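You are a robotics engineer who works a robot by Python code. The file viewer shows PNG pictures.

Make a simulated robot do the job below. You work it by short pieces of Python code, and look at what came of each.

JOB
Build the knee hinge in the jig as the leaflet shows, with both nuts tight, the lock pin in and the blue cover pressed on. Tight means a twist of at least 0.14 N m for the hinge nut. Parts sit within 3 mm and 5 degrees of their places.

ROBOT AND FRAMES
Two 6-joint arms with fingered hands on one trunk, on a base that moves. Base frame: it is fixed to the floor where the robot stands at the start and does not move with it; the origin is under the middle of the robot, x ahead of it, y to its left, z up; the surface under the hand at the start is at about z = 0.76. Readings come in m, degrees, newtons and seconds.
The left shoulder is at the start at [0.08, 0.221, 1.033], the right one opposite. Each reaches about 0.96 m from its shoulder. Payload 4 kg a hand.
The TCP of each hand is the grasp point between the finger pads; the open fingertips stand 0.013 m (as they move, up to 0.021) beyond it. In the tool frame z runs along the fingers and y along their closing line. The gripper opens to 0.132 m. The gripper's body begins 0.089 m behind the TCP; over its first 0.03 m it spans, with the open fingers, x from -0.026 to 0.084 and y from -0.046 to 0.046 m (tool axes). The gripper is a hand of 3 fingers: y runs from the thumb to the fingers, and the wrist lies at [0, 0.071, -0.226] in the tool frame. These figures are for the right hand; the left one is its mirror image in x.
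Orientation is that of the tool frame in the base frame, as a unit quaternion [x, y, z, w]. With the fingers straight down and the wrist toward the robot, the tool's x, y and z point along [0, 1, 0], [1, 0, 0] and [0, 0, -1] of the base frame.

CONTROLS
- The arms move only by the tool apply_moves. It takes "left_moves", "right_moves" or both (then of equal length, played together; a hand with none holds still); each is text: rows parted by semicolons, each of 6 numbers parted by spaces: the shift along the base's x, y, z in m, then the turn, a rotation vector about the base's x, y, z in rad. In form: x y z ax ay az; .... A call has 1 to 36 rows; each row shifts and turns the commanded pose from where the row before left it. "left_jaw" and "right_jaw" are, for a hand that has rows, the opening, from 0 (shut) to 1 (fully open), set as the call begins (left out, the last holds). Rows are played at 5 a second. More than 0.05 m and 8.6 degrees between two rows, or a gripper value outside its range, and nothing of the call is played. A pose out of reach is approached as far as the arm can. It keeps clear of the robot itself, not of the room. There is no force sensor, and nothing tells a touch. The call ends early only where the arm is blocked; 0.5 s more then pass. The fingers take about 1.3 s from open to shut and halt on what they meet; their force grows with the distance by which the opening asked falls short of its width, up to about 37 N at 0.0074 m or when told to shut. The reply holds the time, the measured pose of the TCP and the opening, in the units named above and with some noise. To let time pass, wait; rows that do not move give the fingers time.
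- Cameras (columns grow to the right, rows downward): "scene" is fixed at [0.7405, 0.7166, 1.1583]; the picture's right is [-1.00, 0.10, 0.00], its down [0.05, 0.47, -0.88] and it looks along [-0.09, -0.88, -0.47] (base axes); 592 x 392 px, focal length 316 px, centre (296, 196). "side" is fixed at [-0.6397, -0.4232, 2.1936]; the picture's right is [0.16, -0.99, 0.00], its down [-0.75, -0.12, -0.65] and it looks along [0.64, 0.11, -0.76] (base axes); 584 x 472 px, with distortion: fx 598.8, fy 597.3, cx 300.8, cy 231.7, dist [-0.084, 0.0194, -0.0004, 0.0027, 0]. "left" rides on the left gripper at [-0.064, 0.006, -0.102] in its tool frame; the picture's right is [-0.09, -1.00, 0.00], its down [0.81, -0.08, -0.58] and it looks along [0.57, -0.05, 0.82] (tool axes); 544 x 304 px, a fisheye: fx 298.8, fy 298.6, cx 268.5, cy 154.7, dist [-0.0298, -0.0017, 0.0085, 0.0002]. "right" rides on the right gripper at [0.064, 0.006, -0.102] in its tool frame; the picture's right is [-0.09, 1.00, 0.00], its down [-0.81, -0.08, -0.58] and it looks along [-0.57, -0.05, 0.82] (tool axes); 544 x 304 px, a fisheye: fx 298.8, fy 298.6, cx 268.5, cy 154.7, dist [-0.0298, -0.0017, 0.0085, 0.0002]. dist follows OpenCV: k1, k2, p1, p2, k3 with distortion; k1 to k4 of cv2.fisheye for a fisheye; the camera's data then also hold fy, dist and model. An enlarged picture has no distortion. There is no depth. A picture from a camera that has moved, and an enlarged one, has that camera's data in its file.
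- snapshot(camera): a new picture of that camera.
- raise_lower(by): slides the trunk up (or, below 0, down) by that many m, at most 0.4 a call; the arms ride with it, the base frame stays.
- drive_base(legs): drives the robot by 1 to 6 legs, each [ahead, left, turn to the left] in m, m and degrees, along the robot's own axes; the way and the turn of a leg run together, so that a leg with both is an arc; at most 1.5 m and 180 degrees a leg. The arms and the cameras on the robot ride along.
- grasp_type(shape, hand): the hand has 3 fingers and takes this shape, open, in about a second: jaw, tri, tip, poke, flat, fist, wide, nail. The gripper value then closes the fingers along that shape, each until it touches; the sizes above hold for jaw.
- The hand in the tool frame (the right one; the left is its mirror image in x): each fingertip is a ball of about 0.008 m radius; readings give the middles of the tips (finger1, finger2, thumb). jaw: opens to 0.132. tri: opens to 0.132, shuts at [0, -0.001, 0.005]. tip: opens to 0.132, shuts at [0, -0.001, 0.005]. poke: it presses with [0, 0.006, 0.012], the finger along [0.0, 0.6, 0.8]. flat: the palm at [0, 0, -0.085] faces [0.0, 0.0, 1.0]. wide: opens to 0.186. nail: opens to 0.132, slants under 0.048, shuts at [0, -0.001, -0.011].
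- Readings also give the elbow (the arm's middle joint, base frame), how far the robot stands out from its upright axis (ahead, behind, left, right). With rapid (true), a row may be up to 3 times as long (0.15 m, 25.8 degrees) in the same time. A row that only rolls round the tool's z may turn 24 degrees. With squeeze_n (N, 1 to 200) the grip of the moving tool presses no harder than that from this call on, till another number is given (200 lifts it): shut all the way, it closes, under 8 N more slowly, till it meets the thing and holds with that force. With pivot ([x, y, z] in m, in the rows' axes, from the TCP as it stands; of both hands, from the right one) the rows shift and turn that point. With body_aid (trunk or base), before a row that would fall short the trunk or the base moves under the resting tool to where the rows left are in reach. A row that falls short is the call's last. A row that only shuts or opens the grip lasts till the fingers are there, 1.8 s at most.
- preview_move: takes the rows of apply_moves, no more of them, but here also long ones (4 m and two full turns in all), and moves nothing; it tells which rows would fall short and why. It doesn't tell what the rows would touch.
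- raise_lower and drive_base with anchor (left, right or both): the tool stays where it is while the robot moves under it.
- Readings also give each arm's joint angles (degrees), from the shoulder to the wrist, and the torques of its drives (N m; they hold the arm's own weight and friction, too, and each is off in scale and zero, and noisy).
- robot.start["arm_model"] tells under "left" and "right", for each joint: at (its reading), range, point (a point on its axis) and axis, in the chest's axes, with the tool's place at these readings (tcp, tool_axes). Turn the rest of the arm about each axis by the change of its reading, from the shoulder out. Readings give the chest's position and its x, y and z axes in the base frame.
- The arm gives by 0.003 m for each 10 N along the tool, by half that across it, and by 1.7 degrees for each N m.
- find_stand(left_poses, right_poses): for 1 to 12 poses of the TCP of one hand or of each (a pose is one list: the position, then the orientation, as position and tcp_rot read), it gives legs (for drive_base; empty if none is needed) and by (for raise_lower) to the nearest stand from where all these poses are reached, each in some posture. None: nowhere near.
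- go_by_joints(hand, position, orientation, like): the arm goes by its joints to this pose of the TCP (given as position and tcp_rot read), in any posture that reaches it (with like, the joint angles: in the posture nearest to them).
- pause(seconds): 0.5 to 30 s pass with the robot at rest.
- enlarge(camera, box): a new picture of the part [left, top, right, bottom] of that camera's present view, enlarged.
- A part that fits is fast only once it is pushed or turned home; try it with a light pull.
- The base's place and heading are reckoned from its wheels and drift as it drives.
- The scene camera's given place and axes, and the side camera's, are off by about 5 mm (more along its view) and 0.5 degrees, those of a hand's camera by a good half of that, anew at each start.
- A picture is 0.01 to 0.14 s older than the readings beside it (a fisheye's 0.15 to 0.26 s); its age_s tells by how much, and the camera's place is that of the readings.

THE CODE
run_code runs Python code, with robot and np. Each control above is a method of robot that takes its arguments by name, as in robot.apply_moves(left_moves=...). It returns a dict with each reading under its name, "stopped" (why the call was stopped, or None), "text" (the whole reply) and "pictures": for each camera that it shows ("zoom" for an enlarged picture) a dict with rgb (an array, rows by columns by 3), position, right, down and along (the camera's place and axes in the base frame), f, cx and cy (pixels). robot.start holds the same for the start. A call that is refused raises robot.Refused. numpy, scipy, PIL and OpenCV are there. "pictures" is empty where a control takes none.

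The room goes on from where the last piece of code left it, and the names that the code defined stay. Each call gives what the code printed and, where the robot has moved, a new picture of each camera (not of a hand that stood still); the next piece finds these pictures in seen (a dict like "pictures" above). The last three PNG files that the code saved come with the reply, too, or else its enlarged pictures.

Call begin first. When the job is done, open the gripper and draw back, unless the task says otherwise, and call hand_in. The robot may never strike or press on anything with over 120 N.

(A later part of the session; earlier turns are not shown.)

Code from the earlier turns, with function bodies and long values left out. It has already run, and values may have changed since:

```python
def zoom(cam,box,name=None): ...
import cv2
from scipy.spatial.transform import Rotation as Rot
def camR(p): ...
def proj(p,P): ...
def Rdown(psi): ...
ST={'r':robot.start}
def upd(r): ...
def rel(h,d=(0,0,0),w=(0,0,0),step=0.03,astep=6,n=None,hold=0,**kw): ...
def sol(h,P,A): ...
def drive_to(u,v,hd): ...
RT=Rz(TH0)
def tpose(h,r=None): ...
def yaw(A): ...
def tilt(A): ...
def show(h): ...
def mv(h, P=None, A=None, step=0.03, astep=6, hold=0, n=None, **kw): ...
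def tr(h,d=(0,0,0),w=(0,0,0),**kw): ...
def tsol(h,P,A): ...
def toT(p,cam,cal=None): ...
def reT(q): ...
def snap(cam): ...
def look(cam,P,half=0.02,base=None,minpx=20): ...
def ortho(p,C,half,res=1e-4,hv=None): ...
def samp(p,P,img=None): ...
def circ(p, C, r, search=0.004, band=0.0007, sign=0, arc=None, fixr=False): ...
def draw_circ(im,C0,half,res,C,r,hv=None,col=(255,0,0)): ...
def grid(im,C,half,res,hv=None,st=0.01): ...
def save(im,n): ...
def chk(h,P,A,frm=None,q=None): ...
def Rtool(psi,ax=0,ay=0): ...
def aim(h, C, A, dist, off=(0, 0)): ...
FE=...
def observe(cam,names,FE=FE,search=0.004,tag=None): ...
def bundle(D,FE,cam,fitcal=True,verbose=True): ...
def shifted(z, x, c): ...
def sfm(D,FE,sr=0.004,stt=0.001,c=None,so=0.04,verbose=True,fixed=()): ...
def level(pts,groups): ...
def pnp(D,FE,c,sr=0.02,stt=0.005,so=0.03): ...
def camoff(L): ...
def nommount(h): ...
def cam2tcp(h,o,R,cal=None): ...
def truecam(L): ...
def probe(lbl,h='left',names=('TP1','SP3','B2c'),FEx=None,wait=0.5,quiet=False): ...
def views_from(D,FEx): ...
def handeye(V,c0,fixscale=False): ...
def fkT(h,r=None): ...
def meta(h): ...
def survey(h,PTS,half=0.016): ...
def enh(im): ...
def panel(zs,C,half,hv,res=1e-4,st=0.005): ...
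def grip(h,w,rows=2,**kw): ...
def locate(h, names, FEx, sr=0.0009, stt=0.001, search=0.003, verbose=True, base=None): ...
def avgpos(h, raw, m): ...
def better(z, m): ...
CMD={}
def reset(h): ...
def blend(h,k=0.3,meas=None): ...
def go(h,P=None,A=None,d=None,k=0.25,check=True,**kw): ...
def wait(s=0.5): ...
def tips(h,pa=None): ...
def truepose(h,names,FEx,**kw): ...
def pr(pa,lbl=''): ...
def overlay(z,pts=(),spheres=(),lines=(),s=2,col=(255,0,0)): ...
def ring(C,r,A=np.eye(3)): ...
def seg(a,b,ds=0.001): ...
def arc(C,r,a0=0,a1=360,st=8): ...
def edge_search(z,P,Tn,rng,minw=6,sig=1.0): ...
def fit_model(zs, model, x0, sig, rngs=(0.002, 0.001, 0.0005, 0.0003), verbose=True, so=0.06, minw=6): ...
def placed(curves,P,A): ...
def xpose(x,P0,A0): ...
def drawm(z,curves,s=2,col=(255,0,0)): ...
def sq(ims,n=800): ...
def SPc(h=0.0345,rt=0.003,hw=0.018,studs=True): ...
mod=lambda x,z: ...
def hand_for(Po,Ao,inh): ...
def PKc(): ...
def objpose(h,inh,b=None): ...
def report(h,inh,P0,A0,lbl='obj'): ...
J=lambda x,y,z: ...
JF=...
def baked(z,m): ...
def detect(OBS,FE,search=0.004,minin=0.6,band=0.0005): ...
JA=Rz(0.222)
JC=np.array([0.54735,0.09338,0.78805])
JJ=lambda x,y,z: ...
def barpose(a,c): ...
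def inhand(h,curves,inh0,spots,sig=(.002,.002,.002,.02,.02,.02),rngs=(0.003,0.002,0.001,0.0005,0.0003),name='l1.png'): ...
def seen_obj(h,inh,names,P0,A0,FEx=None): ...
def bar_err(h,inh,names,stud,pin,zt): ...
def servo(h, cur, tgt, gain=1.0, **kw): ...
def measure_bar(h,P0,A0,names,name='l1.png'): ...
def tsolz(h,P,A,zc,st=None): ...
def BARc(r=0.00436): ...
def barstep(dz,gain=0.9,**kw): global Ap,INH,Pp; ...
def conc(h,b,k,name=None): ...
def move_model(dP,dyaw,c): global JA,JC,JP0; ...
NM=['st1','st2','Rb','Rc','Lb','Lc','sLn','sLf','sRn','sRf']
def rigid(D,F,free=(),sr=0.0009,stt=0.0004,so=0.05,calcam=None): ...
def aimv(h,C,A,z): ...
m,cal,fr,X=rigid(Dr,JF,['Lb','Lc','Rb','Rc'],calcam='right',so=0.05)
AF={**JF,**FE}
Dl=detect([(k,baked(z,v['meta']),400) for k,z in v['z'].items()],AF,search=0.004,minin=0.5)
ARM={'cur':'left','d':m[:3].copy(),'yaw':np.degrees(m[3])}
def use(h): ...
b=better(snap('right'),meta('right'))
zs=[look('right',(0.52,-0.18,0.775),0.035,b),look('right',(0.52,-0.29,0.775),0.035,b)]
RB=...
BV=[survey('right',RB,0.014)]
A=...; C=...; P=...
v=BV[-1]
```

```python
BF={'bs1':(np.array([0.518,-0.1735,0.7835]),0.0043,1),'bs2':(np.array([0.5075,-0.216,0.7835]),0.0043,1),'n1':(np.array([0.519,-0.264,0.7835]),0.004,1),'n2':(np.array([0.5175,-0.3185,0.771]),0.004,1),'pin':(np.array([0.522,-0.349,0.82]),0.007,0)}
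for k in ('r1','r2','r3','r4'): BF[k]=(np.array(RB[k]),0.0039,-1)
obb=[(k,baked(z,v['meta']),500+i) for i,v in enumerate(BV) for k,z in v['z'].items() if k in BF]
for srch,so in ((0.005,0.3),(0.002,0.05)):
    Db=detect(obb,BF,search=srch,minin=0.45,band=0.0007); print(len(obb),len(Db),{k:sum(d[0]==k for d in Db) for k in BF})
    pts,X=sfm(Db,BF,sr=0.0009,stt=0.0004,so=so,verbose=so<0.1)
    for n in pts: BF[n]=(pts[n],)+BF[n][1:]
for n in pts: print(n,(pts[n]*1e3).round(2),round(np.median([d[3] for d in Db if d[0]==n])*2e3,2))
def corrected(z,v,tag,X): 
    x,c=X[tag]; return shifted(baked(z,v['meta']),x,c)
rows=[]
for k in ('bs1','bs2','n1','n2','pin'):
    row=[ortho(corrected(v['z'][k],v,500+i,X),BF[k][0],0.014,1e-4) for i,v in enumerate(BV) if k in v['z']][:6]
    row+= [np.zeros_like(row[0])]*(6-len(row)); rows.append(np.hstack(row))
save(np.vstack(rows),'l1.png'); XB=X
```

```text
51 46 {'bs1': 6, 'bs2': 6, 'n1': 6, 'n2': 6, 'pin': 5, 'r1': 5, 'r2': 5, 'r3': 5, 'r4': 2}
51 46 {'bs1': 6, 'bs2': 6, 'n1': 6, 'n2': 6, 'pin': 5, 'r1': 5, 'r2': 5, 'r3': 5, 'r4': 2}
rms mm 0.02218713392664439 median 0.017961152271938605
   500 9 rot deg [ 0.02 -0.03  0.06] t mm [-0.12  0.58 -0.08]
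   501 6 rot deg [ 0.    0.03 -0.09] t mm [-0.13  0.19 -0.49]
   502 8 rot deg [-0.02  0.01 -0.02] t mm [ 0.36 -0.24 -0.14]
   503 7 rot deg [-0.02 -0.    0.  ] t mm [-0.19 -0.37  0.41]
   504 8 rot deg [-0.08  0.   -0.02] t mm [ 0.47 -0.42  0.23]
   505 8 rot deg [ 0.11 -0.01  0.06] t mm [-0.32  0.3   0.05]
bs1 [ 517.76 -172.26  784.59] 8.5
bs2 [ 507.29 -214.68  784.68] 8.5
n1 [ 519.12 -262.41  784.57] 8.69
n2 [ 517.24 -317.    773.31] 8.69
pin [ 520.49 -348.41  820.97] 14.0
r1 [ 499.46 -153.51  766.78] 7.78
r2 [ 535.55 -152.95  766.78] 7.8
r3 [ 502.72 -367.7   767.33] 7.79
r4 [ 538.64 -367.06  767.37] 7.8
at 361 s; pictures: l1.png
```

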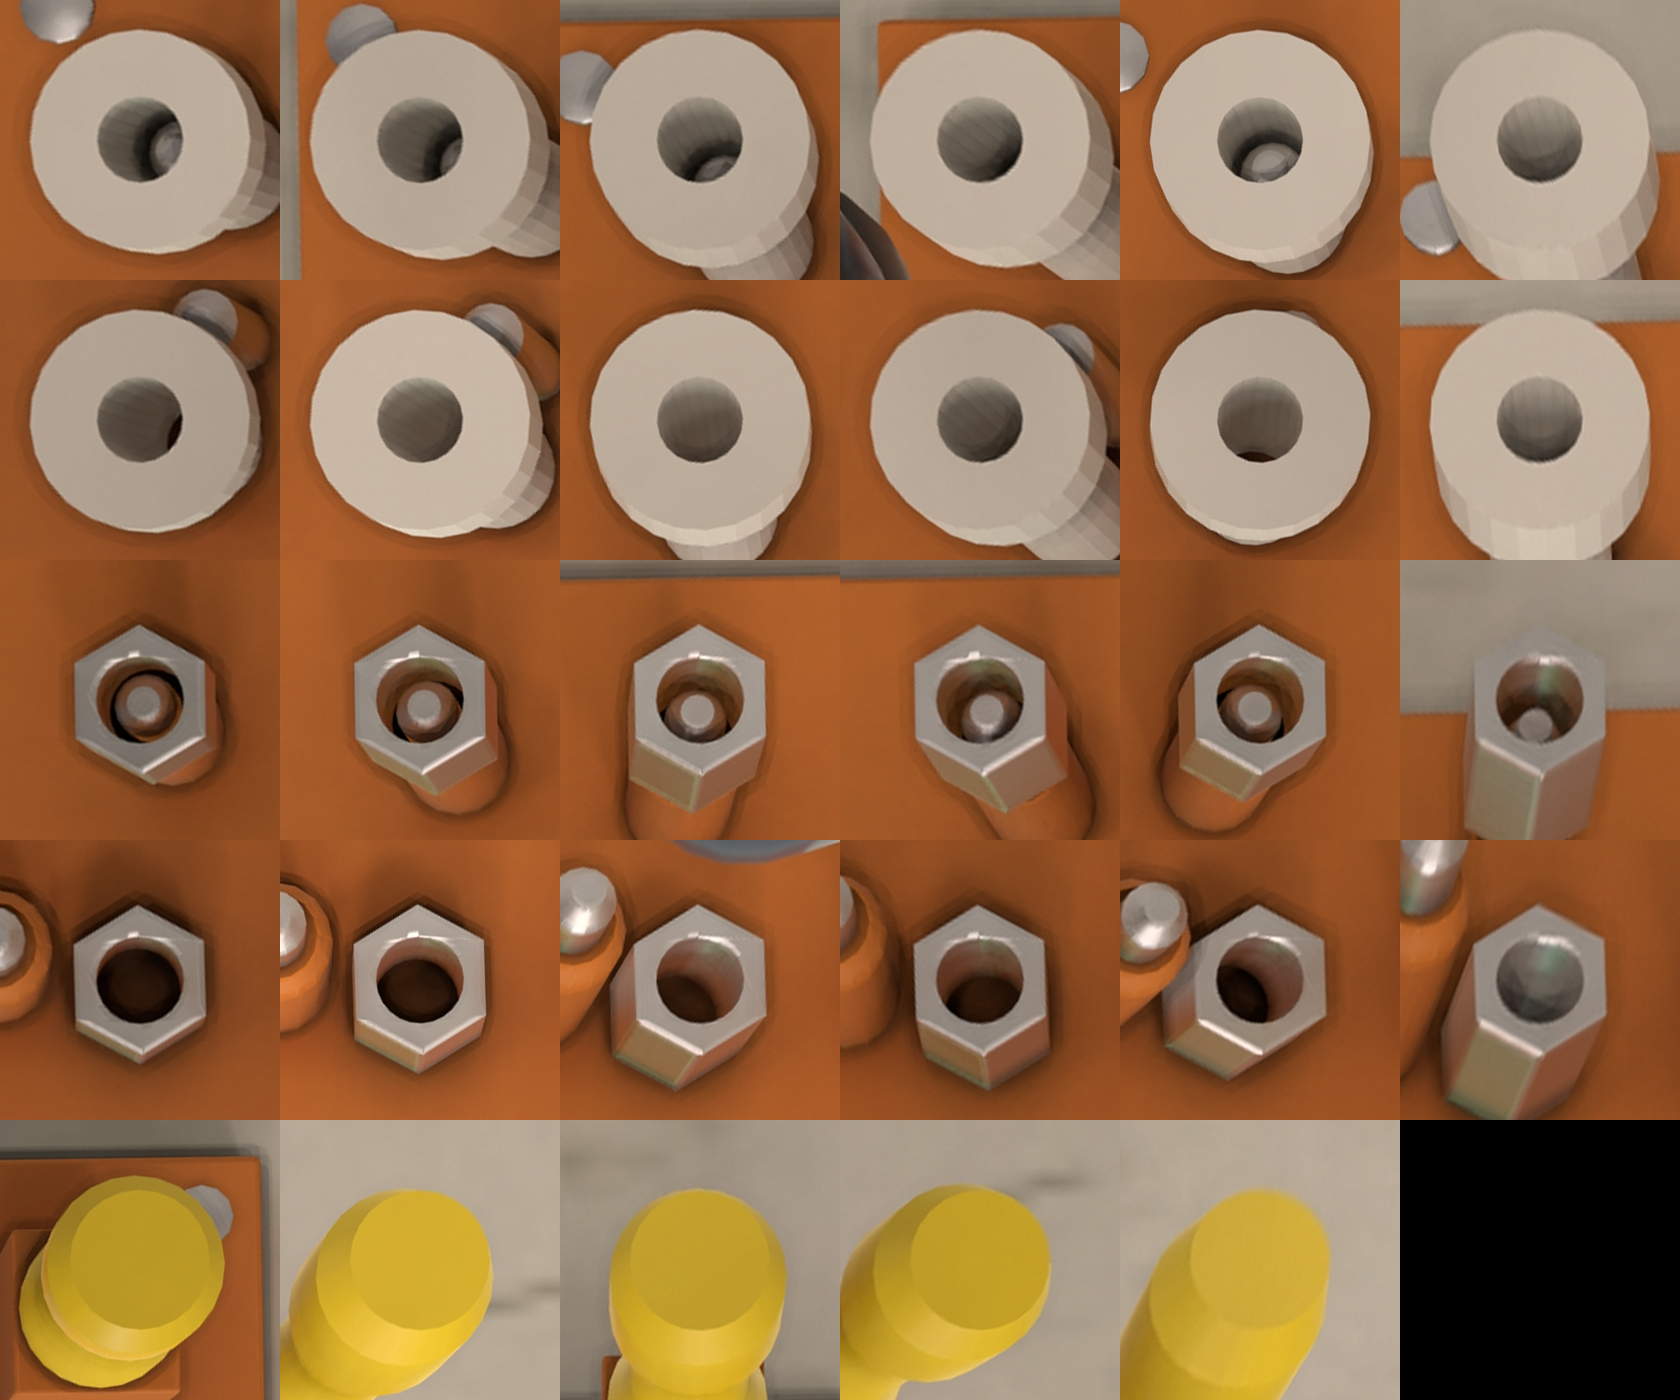

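```python
go('right',[0.50,-0.17,0.87],Rdown(120))
ims=[]
for shp in ('tri','tip','nail'):
    r=upd(robot.grasp_type(shape=shp,hand='right')); row=[]
    for w in (0.032,0.022,0.013):
        grip('right',w,rows=3); r=wait(); print(shp,w,r['right_width'],(np.array(r['right_fingertips'])*1e3).round(1).tolist())
    row=[zoom('right',[180,60,380,260])['rgb'],zoom('scene',[370,85,430,135])['rgb']]; ims.append(sq(row,420))
save(np.vstack(ims),'l1.png')
```

```text
tri 0.032 0.0316 [[12.2, 22.6, 5.1], [-11.9, 23.2, 4.9], [0.0, -24.7, 4.4]]
tri 0.022 0.022 [[11.6, 18.1, 5.9], [-13.1, 19.0, 4.5], [-0.3, -20.7, 4.3]]
tri 0.013 0.013 [[11.5, 14.3, 5.7], [-11.4, 13.3, 4.4], [0.0, -15.9, 4.3]]
tip 0.032 0.0319 [[12.4, 24.1, 5.1], [-11.9, 23.5, 5.4], [-0.3, -25.2, 4.6]]
tip 0.022 0.022 [[11.8, 19.3, 5.0], [-11.8, 19.5, 5.3], [-0.1, -20.4, 4.3]]
tip 0.013 0.0129 [[12.7, 15.1, 4.7], [-12.2, 15.5, 5.5], [0.0, -15.3, 3.8]]
nail 0.032 0.0324 [[12.1, 23.9, -11.1], [-12.6, 23.1, -11.3], [-0.2, -24.7, -12.4]]
nail 0.022 0.0222 [[12.5, 18.3, -11.1], [-12.2, 19.1, -10.3], [0.4, -20.2, -11.8]]
nail 0.013 0.0127 [[12.0, 14.2, -11.1], [-11.9, 15.1, -10.9], [0.4, -16.4, -12.0]]
at 386 s; pictures: scene, right, side, l1.png
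```

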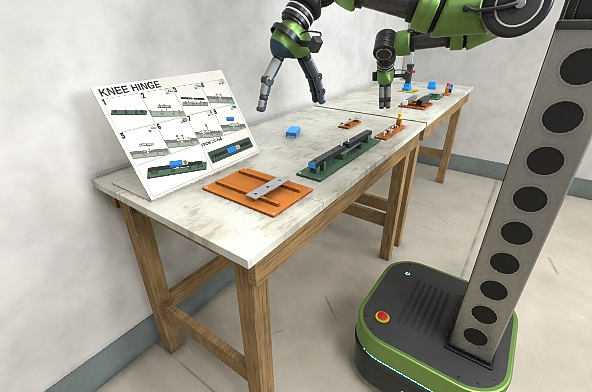

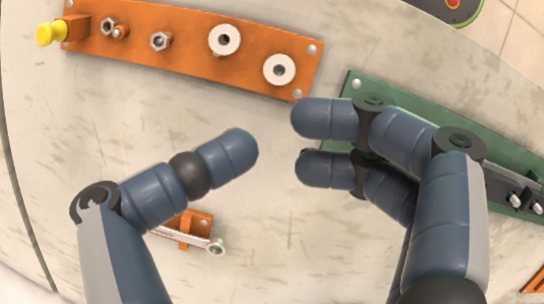

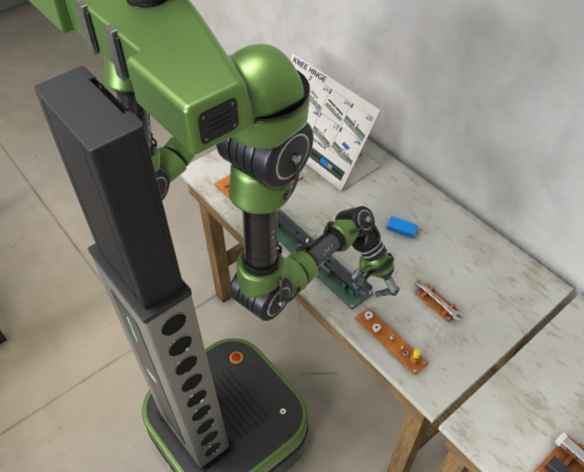

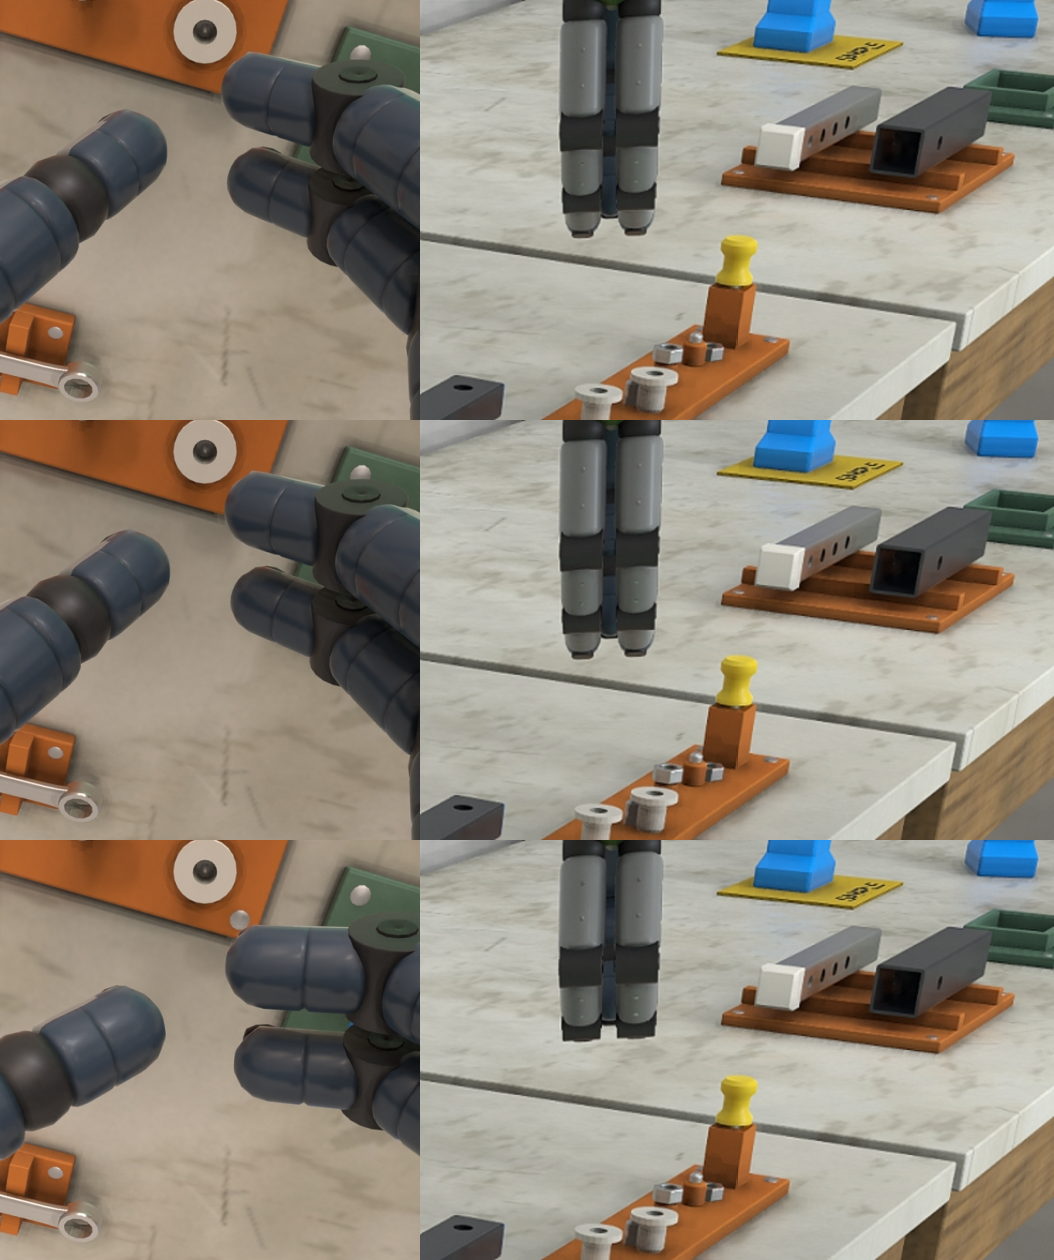

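```python
upd(robot.grasp_type(shape='tri',hand='right'))
v=BV[-1]; 
def elev(z,C,hw,z0,z1,res=5e-5):
    d=C-z['position']; d[2]=0; dist=np.linalg.norm(d); d/=dist; s=np.array([d[1],-d[0],0]); nx,nz=int(2*hw/res),int((z1-z0)/res)
    X,Z=np.meshgrid(-hw+(np.arange(nx)+.5)*res,z1-(np.arange(nz)+.5)*res); P=C+X.reshape(-1,1)*s+Z.reshape(-1,1)*np.array([0,0,1.])
    px=proj(z,P).astype(np.float32); im=cv2.remap(z['rgb'],px[:,0].reshape(nz,nx),px[:,1].reshape(nz,nx),cv2.INTER_CUBIC)
    for zz in np.arange(np.ceil(z0*500)/500,z1,0.002):
        y=int((z1-zz)/res); cv2.line(im,(0,y),(10,y),(0,0,255),1); cv2.putText(im,'%.0f'%(zz*1e3),(12,y+4),0,0.4,(0,0,255),1)
    for xx in np.arange(np.ceil(-hw*500)/500,hw,0.002):
        x=int((xx+hw)/res); cv2.line(im,(x,0),(x,10),(0,0,255),1); cv2.putText(im,'%.0f'%(xx*1e3),(x-8,22),0,0.35,(0,0,255),1)
    return im,(z['position'][2]-C[2])/dist
ims=[]
for k in ('bs2','n1','pin'):
    z=corrected(v['z'][k],v,505,XB); im,te=elev(z,BF[k][0].copy(),0.014,-0.038,0.009); print(k,te); ims.append(im)
save(np.hstack(ims),'l1.png')
```

```text
bs2 0.7076610364263859
n1 0.6624167000130391
pin 0.42888064646364443
at 387 s; pictures: scene, right, side, l1.png
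```

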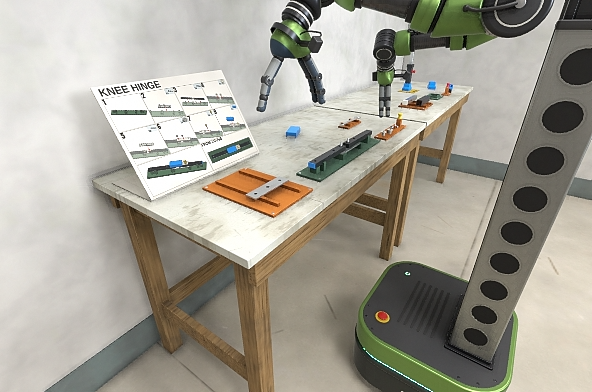

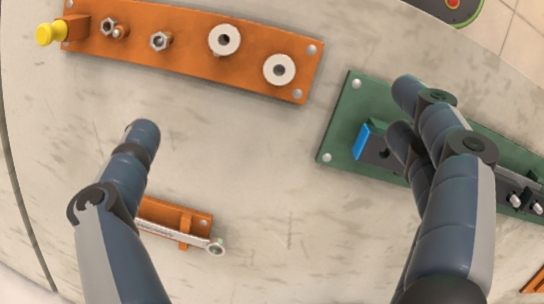

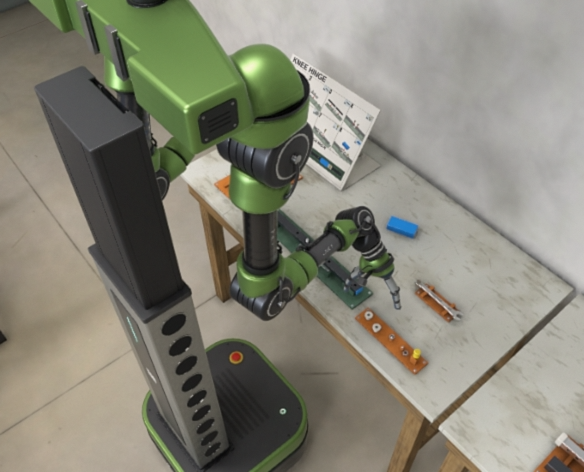

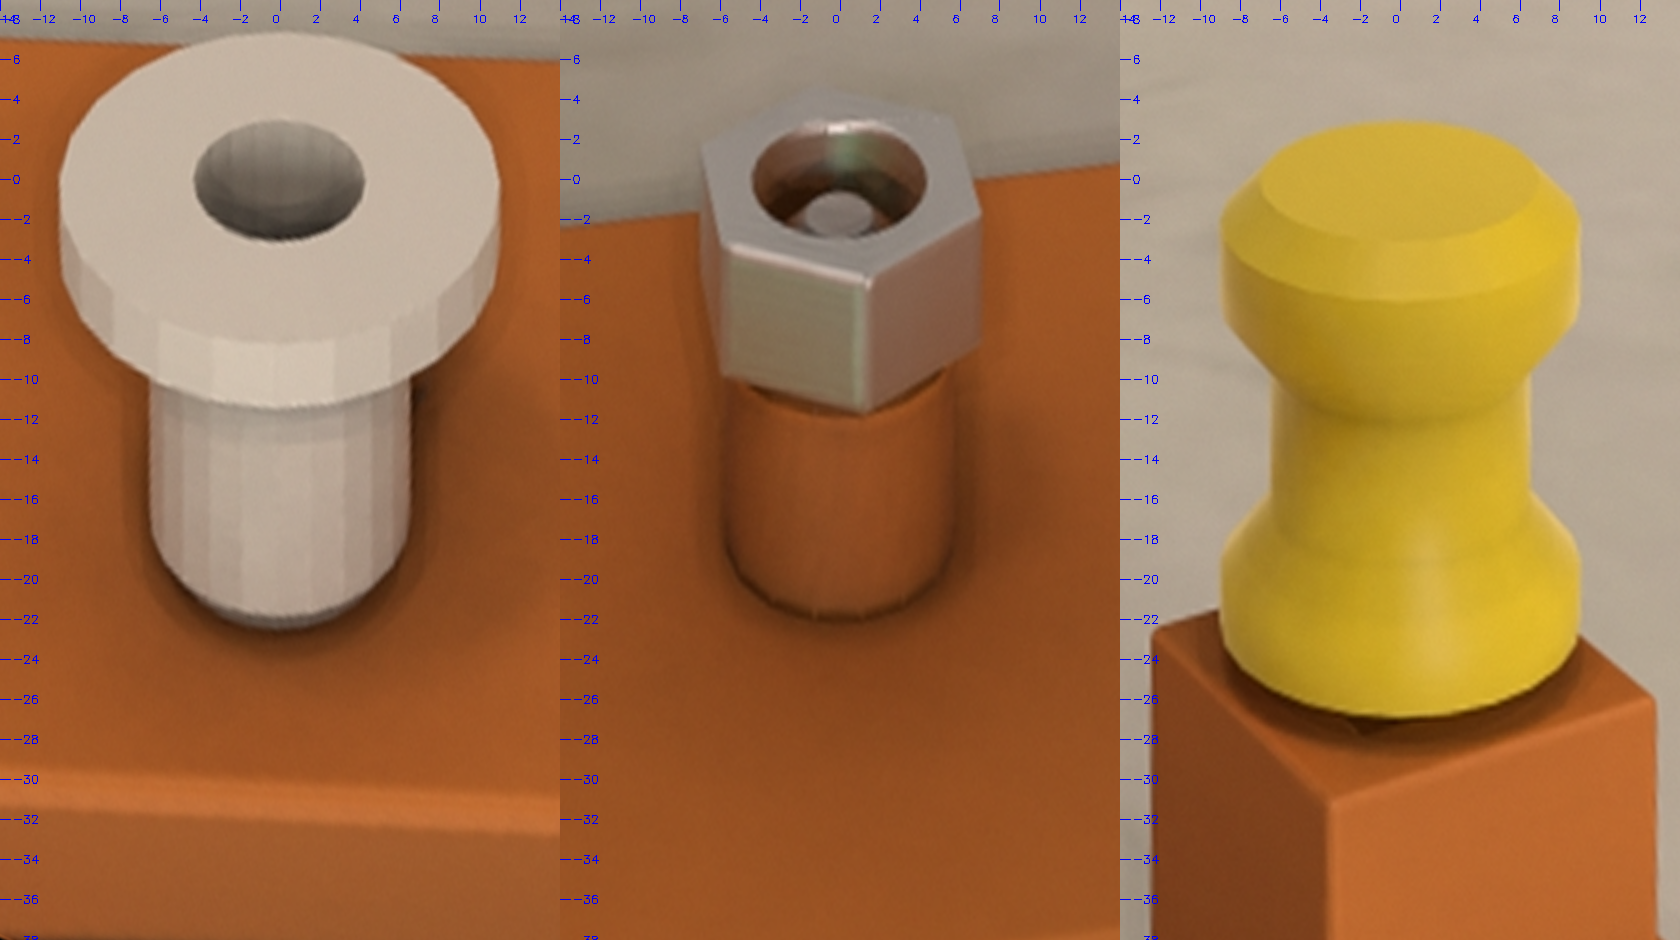

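```python
def approach(h,Pg,Ag,names,F,hs=(0.04,0.012),step=0.012):
    go(h,Pg+[0,0,hs[0]],Ag,astep=7)
    for dz in hs[1:]:
        go(h,Pg+[0,0,dz],Ag,step=step); wait()
        pa,b,fix=truepose(h,names,F,stt=0.0006,verbose=False); print('above',((pa[0]-Pg)*1e3).round(2),'cmd',((CMD[h][0]-Pg)*1e3).round(2)); blend(h,0.6,pa)
    go(h,Pg,Ag,k=0,step=0.004); wait()
    pa,b,fix=truepose(h,names,F,stt=0.0006); print('at',((pa[0]-Pg)*1e3).round(2),np.degrees(Rot.from_matrix(pa[1]@Ag.T).as_rotvec()).round(2)); return pa,b,fix
Ag=Rdown(145); Pg=BF['bs1'][0]+[0,0,0.0036]-Ag@[0,0.002,0]
grip('right',0.027)
AF={**BF,**JF}
pa,b,fix=approach('right',Pg,Ag,['bs1','bs2','r1','r2','sRf','sRn'],AF)
T=tips('right',pa); print((T-BF['bs1'][0])*1e3,ST['r']['right_width'])
z=fix(look('right',BF['bs1'][0],0.024,b)); save(sq([overlay(z,T,[(t,0.008) for t in T]),zoom('scene',[368,118,404,142])['rgb']],700),'l1.png')
```

```text
above [11.55 -0.   16.  ] cmd [ 2.82  0.18 13.1 ]
loc ['bs1', 'bs2', 'r2', 'sRf'] rot [-0.09  0.11 -0.61] t [-1.43  1.25 -0.04] res [0.93 0.48 0.34 0.66]
at [ 3.29 -1.3   1.05] [-1.39  0.12 -1.74]
[[-18.5867   0.3684  -0.6644]
 [ -4.9684  19.7945  -0.2677]
 [ 23.3934 -15.5758   1.2171]] 0.0272
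at 394 s; pictures: scene, right, side, l1.png
```

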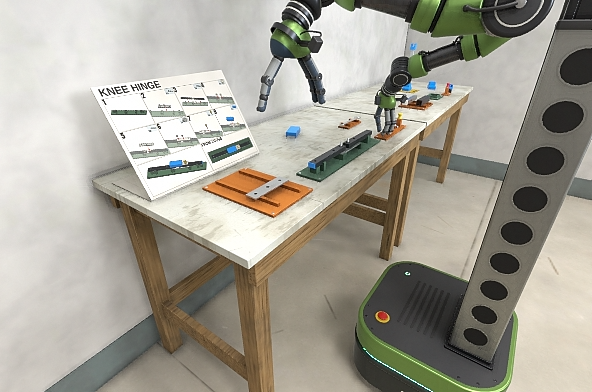

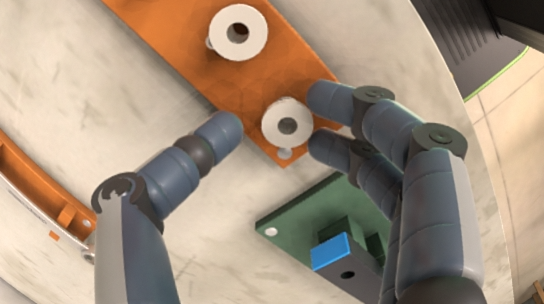

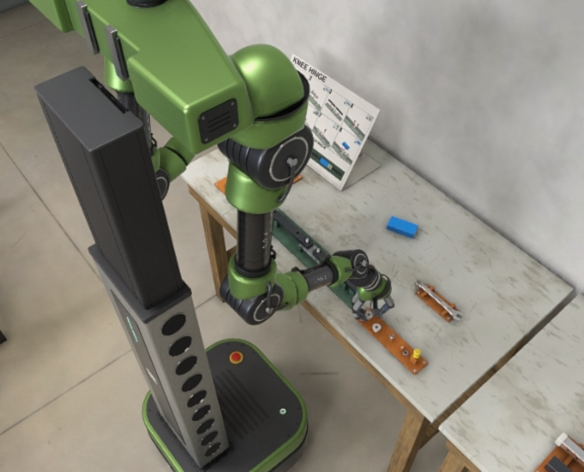

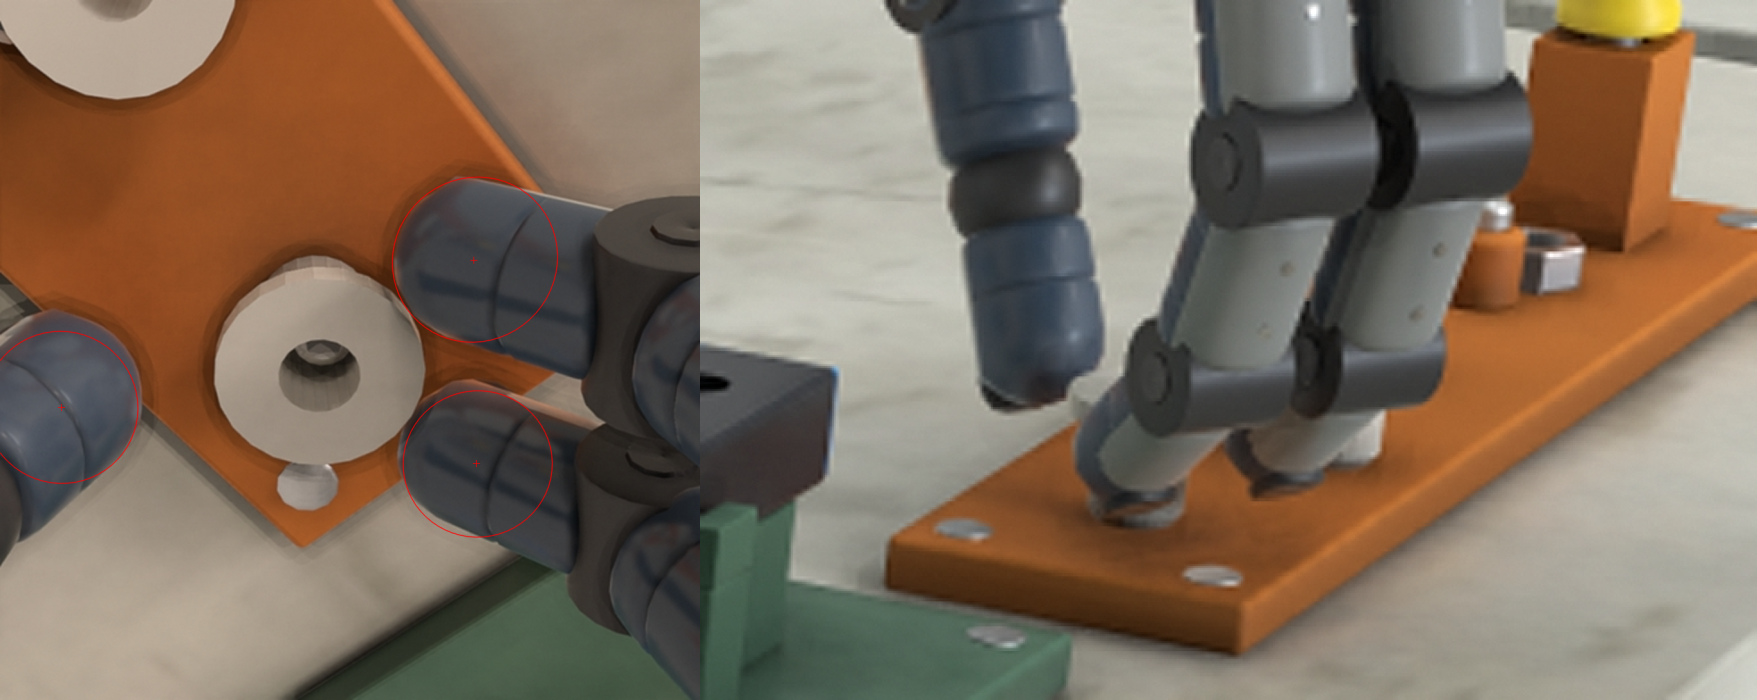

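```python
print(ST['r']['text']); pr(tpose('right'),'read'); pr(CMD['right'],'cmd'); print(Pg)
wait(1.0); pr(tpose('right'),'read'); print(ST['r']['right_joint angles'])
pa,b,fix=truepose('right',['bs2','r1','r2'],AF,stt=0.0006); pr(pa)
pa,b,fix=truepose('right',['bs2','bs1','r2'],AF,stt=0.0006); pr(pa)
pa,b,fix=truepose('right',['sRf','Rc'],AF,stt=0.0006); pr(pa)
print(robot.preview_move(right_moves='0 0 0.01 0 0 0')['text'])
```

```text
time: 394.1
left_position: [0.6735, 0.0104, 1.0089]
left_tcp_rot: [0.862, -0.508, 0.001, 0.0]
left_width: 0.1315
left_shape: jaw
left_fingertips: [[-0.0116, 0.0731, 0.005], [0.0125, 0.074, 0.0062], [0.0001, -0.0754, 0.0038]]
left_joint angles: [17.4, -16.5, 0.0, 121.0, -31.1, -78.9, -128.8]
left_joint torques: [3.33, 2.99, 0.61, 9.91, -0.74, 0.41, -0.29]
left_elbow: [0.297, 0.1125, 1.1824]
right_position: [0.2808, -0.4757, 0.7899]
right_tcp_rot: [-0.113, 0.994, -0.008, -0.009]
right_width: 0.0272
right_shape: tri
right_fingertips: [[0.0117, 0.0206, 0.0053], [-0.012, 0.0213, 0.0044], [-0.0006, -0.0226, 0.0037]]
right_joint angles: [-2.6, -14.4, 0.0, 81.4, -40.1, -41.2, -116.4]
right_joint torques: [-0.27, 4.33, 1.04, 6.73, -0.39, 0.11, -0.16]
right_elbow: [0.029, -0.216, 1.1877]
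trunk travel left (down, up): [-0.809, 0.031]
robot x, y, heading: [0.157, -0.0314, -40.2]
stands out: [0.439, 0.29, 0.452, 0.328]
chest position: [0.159, -0.0333, 1.5546]
chest axes: [[0.7613, -0.6484, -0.0009], [0.6484, 0.7613, -0.0001], [0.0008, -0.0006, 1.0]]
read [ 524.01 -174.79  789.9 ] psi 143.98 tilt(u,v) deg [-0.02 -1.38]
cmd [ 519.39 -173.41  788.19] psi 145.00 tilt(u,v) deg [0. 0.]
[ 0.5194 -0.1734  0.7882]
read [ 524.08 -174.87  790.  ] psi 143.98 tilt(u,v) deg [-0.02 -1.38]
[-2.6, -14.4, 0.0, 81.4, -40.1, -41.2, -116.4]
loc ['bs2', 'r2'] rot [0.01 0.01 0.01] t [-0.99  0.79 -0.25] res [0. 0.]
 [ 522.81 -174.58  789.26] psi 143.88 tilt(u,v) deg [-0.03 -1.29]
loc ['bs2', 'bs1', 'r2'] rot [-0.   -0.03  0.04] t [-1.11  0.8  -0.3 ] res [0.04 0.91 0.05]
 [ 522.75 -174.57  789.24] psi 143.91 tilt(u,v) deg [ 0.01 -1.3 ]
loc ['sRf', 'Rc'] rot [ 0.01  0.08 -0.04] t [ 0.19 -0.33 -0.45] res [0.03 0.03]
 [ 523.9  -175.72  789.02] psi 143.83 tilt(u,v) deg [-0.1  -1.29]
every row is in reach
right fingertips at the last pose, as now bent (base frame): [[0.265, -0.456, 0.795], [0.288, -0.451, 0.794], [0.286, -0.496, 0.796]]
at 395 s; pictures: scene, side, 1432_zoom.png, 1434_zoom.png, 1435_zoom.png
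```

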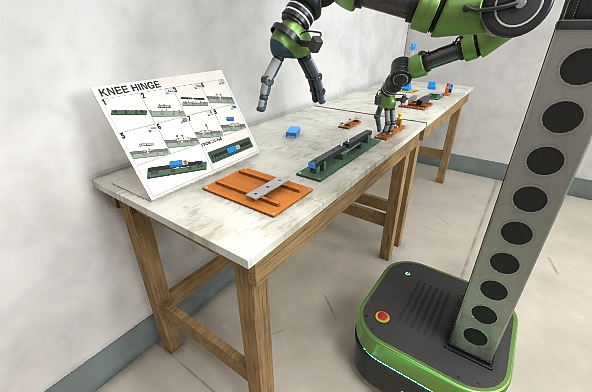

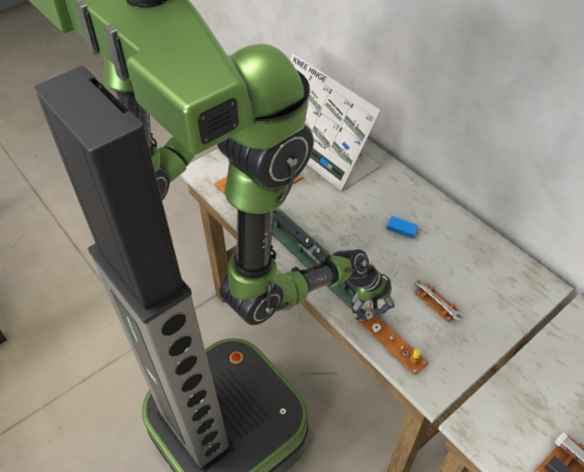

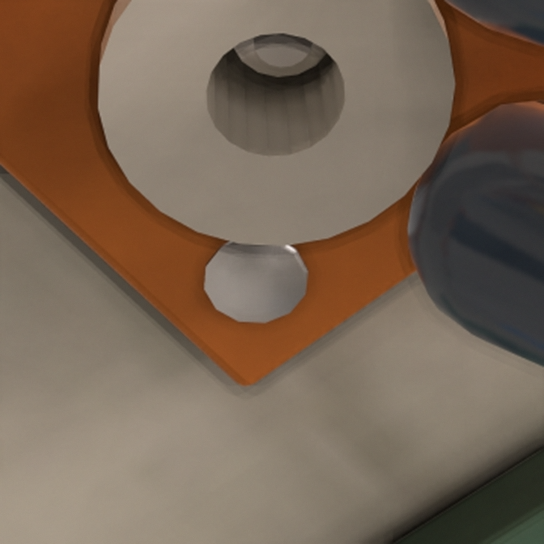

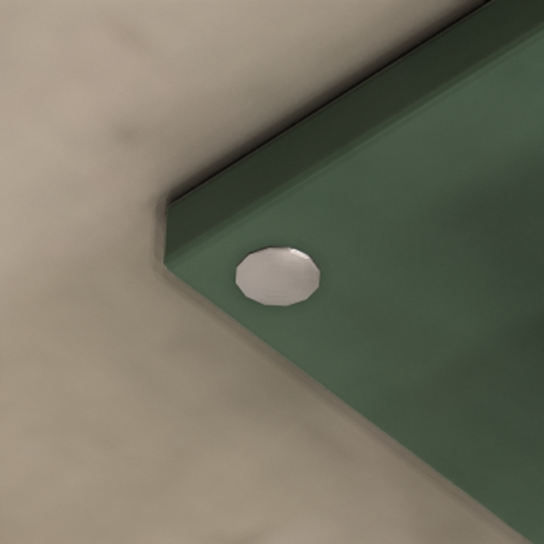

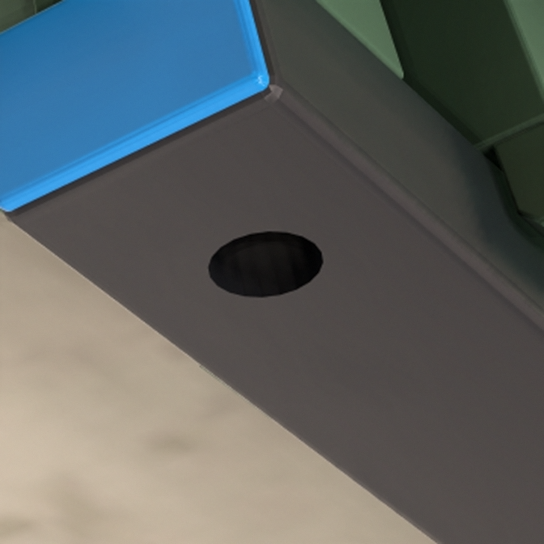

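```python
def go(h,P=None,A=None,d=None,k=0.25,check=True,retry=True,**kw):
    P0,A0=CMD[h]; P=P0 if P is None else np.array(P,float); A=A0 if A is None else A
    if d is not None: P=P+np.array(d,float)
    if check and (np.linalg.norm(P-P0)>0.02 or Rot.from_matrix(A@A0.T).magnitude()>0.05):
        c=chk(h,P,A)
        if c[0]<1.5: raise RuntimeError(f'joint limit {c}')
    r=rel(h,RT@(P-P0),RT@Rot.from_matrix(A@A0.T).as_rotvec(),**kw); CMD[h]=[P.copy(),A.copy()]
    if r['stopped']: reset(h); raise RuntimeError('stopped: '+str(r['stopped']))
    Pm,Am=tpose(h); ep,ea=np.linalg.norm(Pm-P),np.degrees(Rot.from_matrix(Am@A.T).magnitude())
    if ep>0.0032 or ea>1.2:
        print('!! off by %.1f mm %.1f deg'%(ep*1e3,ea),[l for l in r['text'].split('\n') if ':' not in l[:32]])
        if k:
            wait(); reset(h)
            if retry and ep<0.03: return go(h,P,A,k=k,check=check,retry=False)
            raise RuntimeError('hand is not where it was sent')
    if k: blend(h,k)
    return r
pa,b,fix=truepose('right',['bs2','r2'],AF,stt=0.0006); CMD['right']=[pa[0].copy(),pa[1].copy()]
c=circ(fix(look('right',BF['bs1'][0],0.012,b)),BF['bs1'][0],0.00425,search=0.002,sign=1); print((c[0]-BF['bs1'][0])*1e3); BF['bs1']=(c[0],)+BF['bs1'][1:]; AF={**BF,**JF}
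Pg=BF['bs1'][0]+[0,0,0.0036]-Ag@[0,0.002,0]
go('right',Pg,Ag,k=0,n=3); wait()
pa,b,fix=truepose('right',['bs2','bs1','r2'],AF,stt=0.0006); print('at',((pa[0]-Pg)*1e3).round(2),np.degrees(Rot.from_matrix(pa[1]@Ag.T).as_rotvec()).round(2))
grip('right',0,rows=6,squeeze_n=6); r=wait(1.0); print(r['right_width'],(np.array(r['right_fingertips'])*1e3).round(1).tolist())
pa,b,fix=truepose('right',['bs2','r2'],AF,stt=0.0006); T=tips('right',pa); print((T-BF['bs1'][0])*1e3)
z=fix(look('right',BF['bs1'][0],0.024,b)); save(sq([overlay(z,T,[(t,0.008) for t in T]),zoom('side',[355,298,395,335])['rgb']],700),'l1.png')
```

```text
loc ['bs2', 'r2'] rot [0.01 0.01 0.01] t [-0.99  0.79 -0.25] res [0. 0.]
[1.0233 0.1008 0.    ]
loc ['bs2', 'bs1', 'r2'] rot [-0.01  0.01 -0.11] t [-0.8   0.84 -0.38] res [0.03 0.03 0.03]
at [-0.05  0.51 -0.94] [ 0.23 -0.05 -0.16]
0.0158 [[11.7, 15.9, 5.1], [-12.0, 15.5, 5.2], [-0.4, -15.4, 3.8]]
loc ['bs2', 'r2'] rot [ 0.01 -0.01 -0.12] t [-0.77  0.81 -0.42] res [0.03 0.02]
[[-18.0694  -1.016   -2.4786]
 [ -4.0932  18.1289  -2.4785]
 [ 14.4857  -9.1558  -1.1737]]
at 400 s; pictures: scene, right, side, l1.png
```

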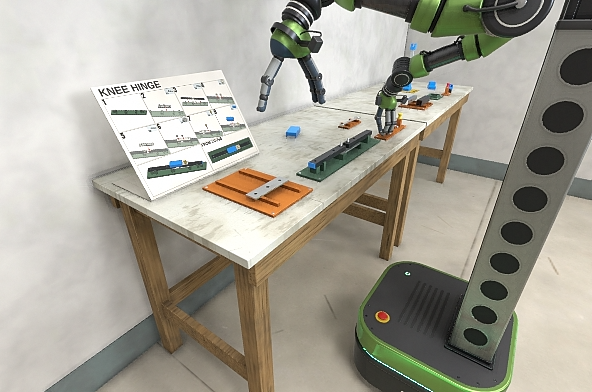

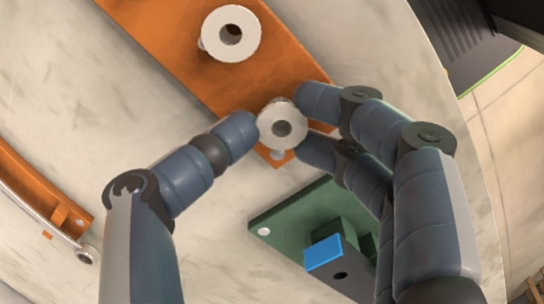

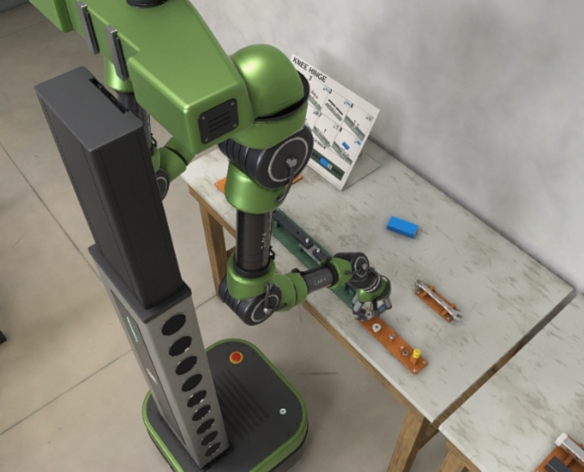

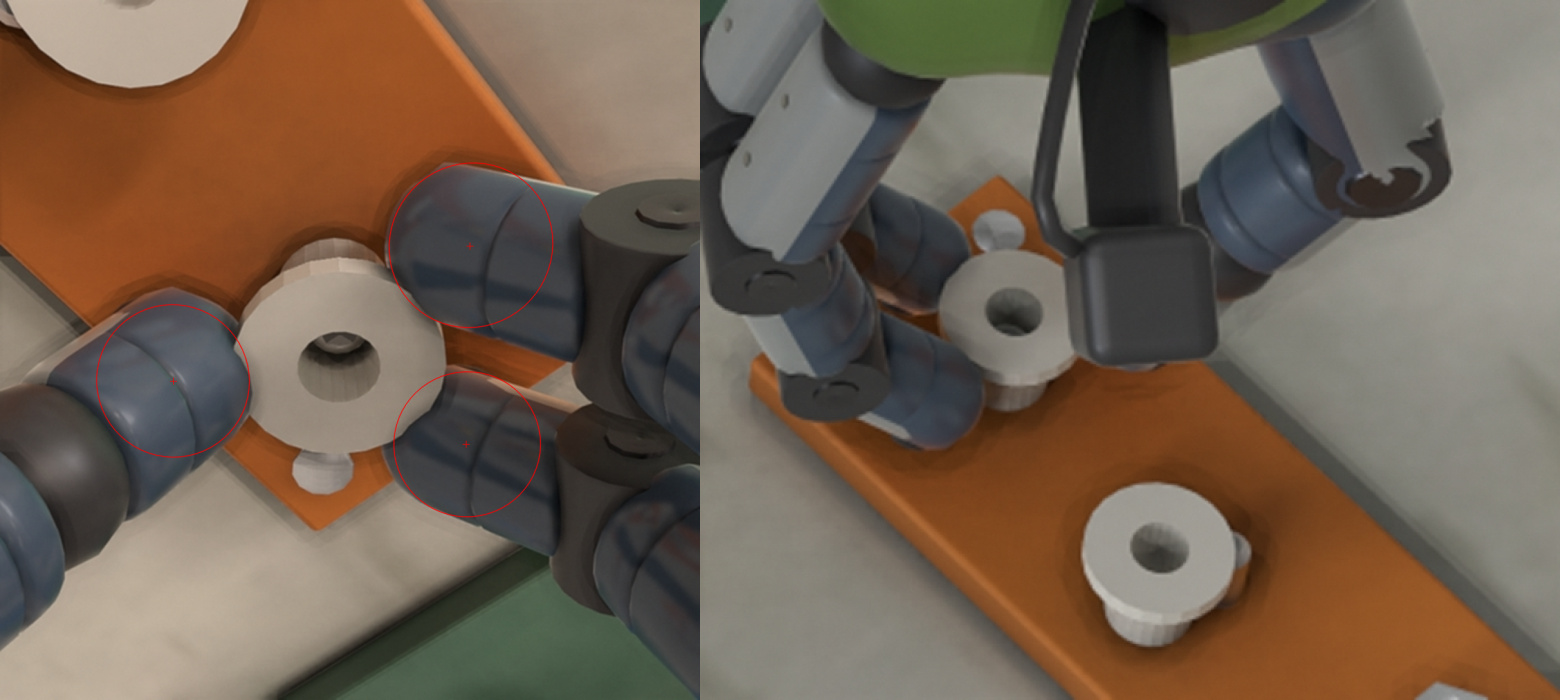

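```python
def azim(z,P,A):
    d=A.T@(z['position']-P); return np.degrees(np.arctan2(d[1],d[0]))
def BUc(z,P,A,p):
    ro,ri,t,L=p; f=azim(z,P,A)
    return placed([arc((0,0,0),ri,st=5),arc((0,0,0),ro,f+100,f+260,st=3),arc((0,0,0),ro,f-60,f+60,st=4),arc((0,0,-t),ro,f-70,f+70,st=3),arc((0,0,-L),0.00647,f-55,f+55,st=3)],P,A)
BUP=np.array([0.01095,0.00425,0.003,0.0167])
zs=[corrected(v['z'][k],v,500+i,XB) for i,v in enumerate(BV) for k in ('bs2',) if i in (1,3,5)]
x,sd=fit_model(zs,lambda x,z:BUc(z,BF['bs2'][0]+x[:3],np.eye(3),x[3:]),np.r_[0,0,0,BUP],[.0003]*3+[.0003]*4,rngs=(0.0006,0.0004,0.0003)); print(x*1e3,sd*1e3); BUP=x[3:].copy()
Pt,At=pa; INH=(At.T@(BF['bs1'][0]-Pt),At.T)
go('right',d=[0,0,0.008],k=0,step=0.003); go('right',d=[0,0,0.025],k=0,step=0.008); wait()
def inhand2(h,model,inh0,half=0.014,off=(0,0,-0.006),sig=(.002,.002,.002,.05,.05,1e-5),rngs=(0.0015,0.001,0.0005,0.0003),name='l1.png',verbose=True):
    b=snap(h); Pt,At=cam2tcp(h,b['position'],camR(b)); P0,A0=Pt+At@inh0[0],At@inh0[1]
    z=look(h,P0+A0@np.array(off),half,b)
    x,sd=fit_model([z],lambda x,z:model(z,*xpose(x,P0,A0)),np.zeros(6),sig,rngs,verbose=verbose)
    if verbose: print('inhand change',(x[:3]*1e3).round(2),np.degrees(x[3:6]).round(2),'sd',(sd[:3]*1e3).round(2),np.degrees(sd[3:6]).round(2))
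    Pp,Ap=xpose(x,P0,A0); LAST['img']=drawm(z,model(z,Pp,Ap)); LAST['z']=z; LAST['b']=b
    if name: save(LAST['img'],name)
    return (At.T@(Pp-Pt),At.T@Ap)
LAST={}
BUm=lambda z,P,A:BUc(z,P,A,BUP)
INH=inhand2('right',BUm,INH); print(INH[0]*1e3,np.degrees(INH[1][:,2]),ST['r']['right_width'])
```

```text
edges 709 median err mm 0.017 inl 1.00
[-0.0011  0.0053 -0.0019 10.9551  4.233   2.9962 16.5409] [0.0228 0.0167 0.0287 0.0152 0.0153 0.0423 0.037 ]
edges 226 median err mm 0.021 inl 0.93
inhand change [-0.6  -0.12  0.7 ] [0.33 0.55 0.  ] sd [0.06 0.08 0.18] [0.18 0.   0.  ]
[0.8955 2.1346 1.9439] [ -0.2953  -0.5557 -57.2923] 0.0157
at 403 s; pictures: scene, right, side, l1.png
```

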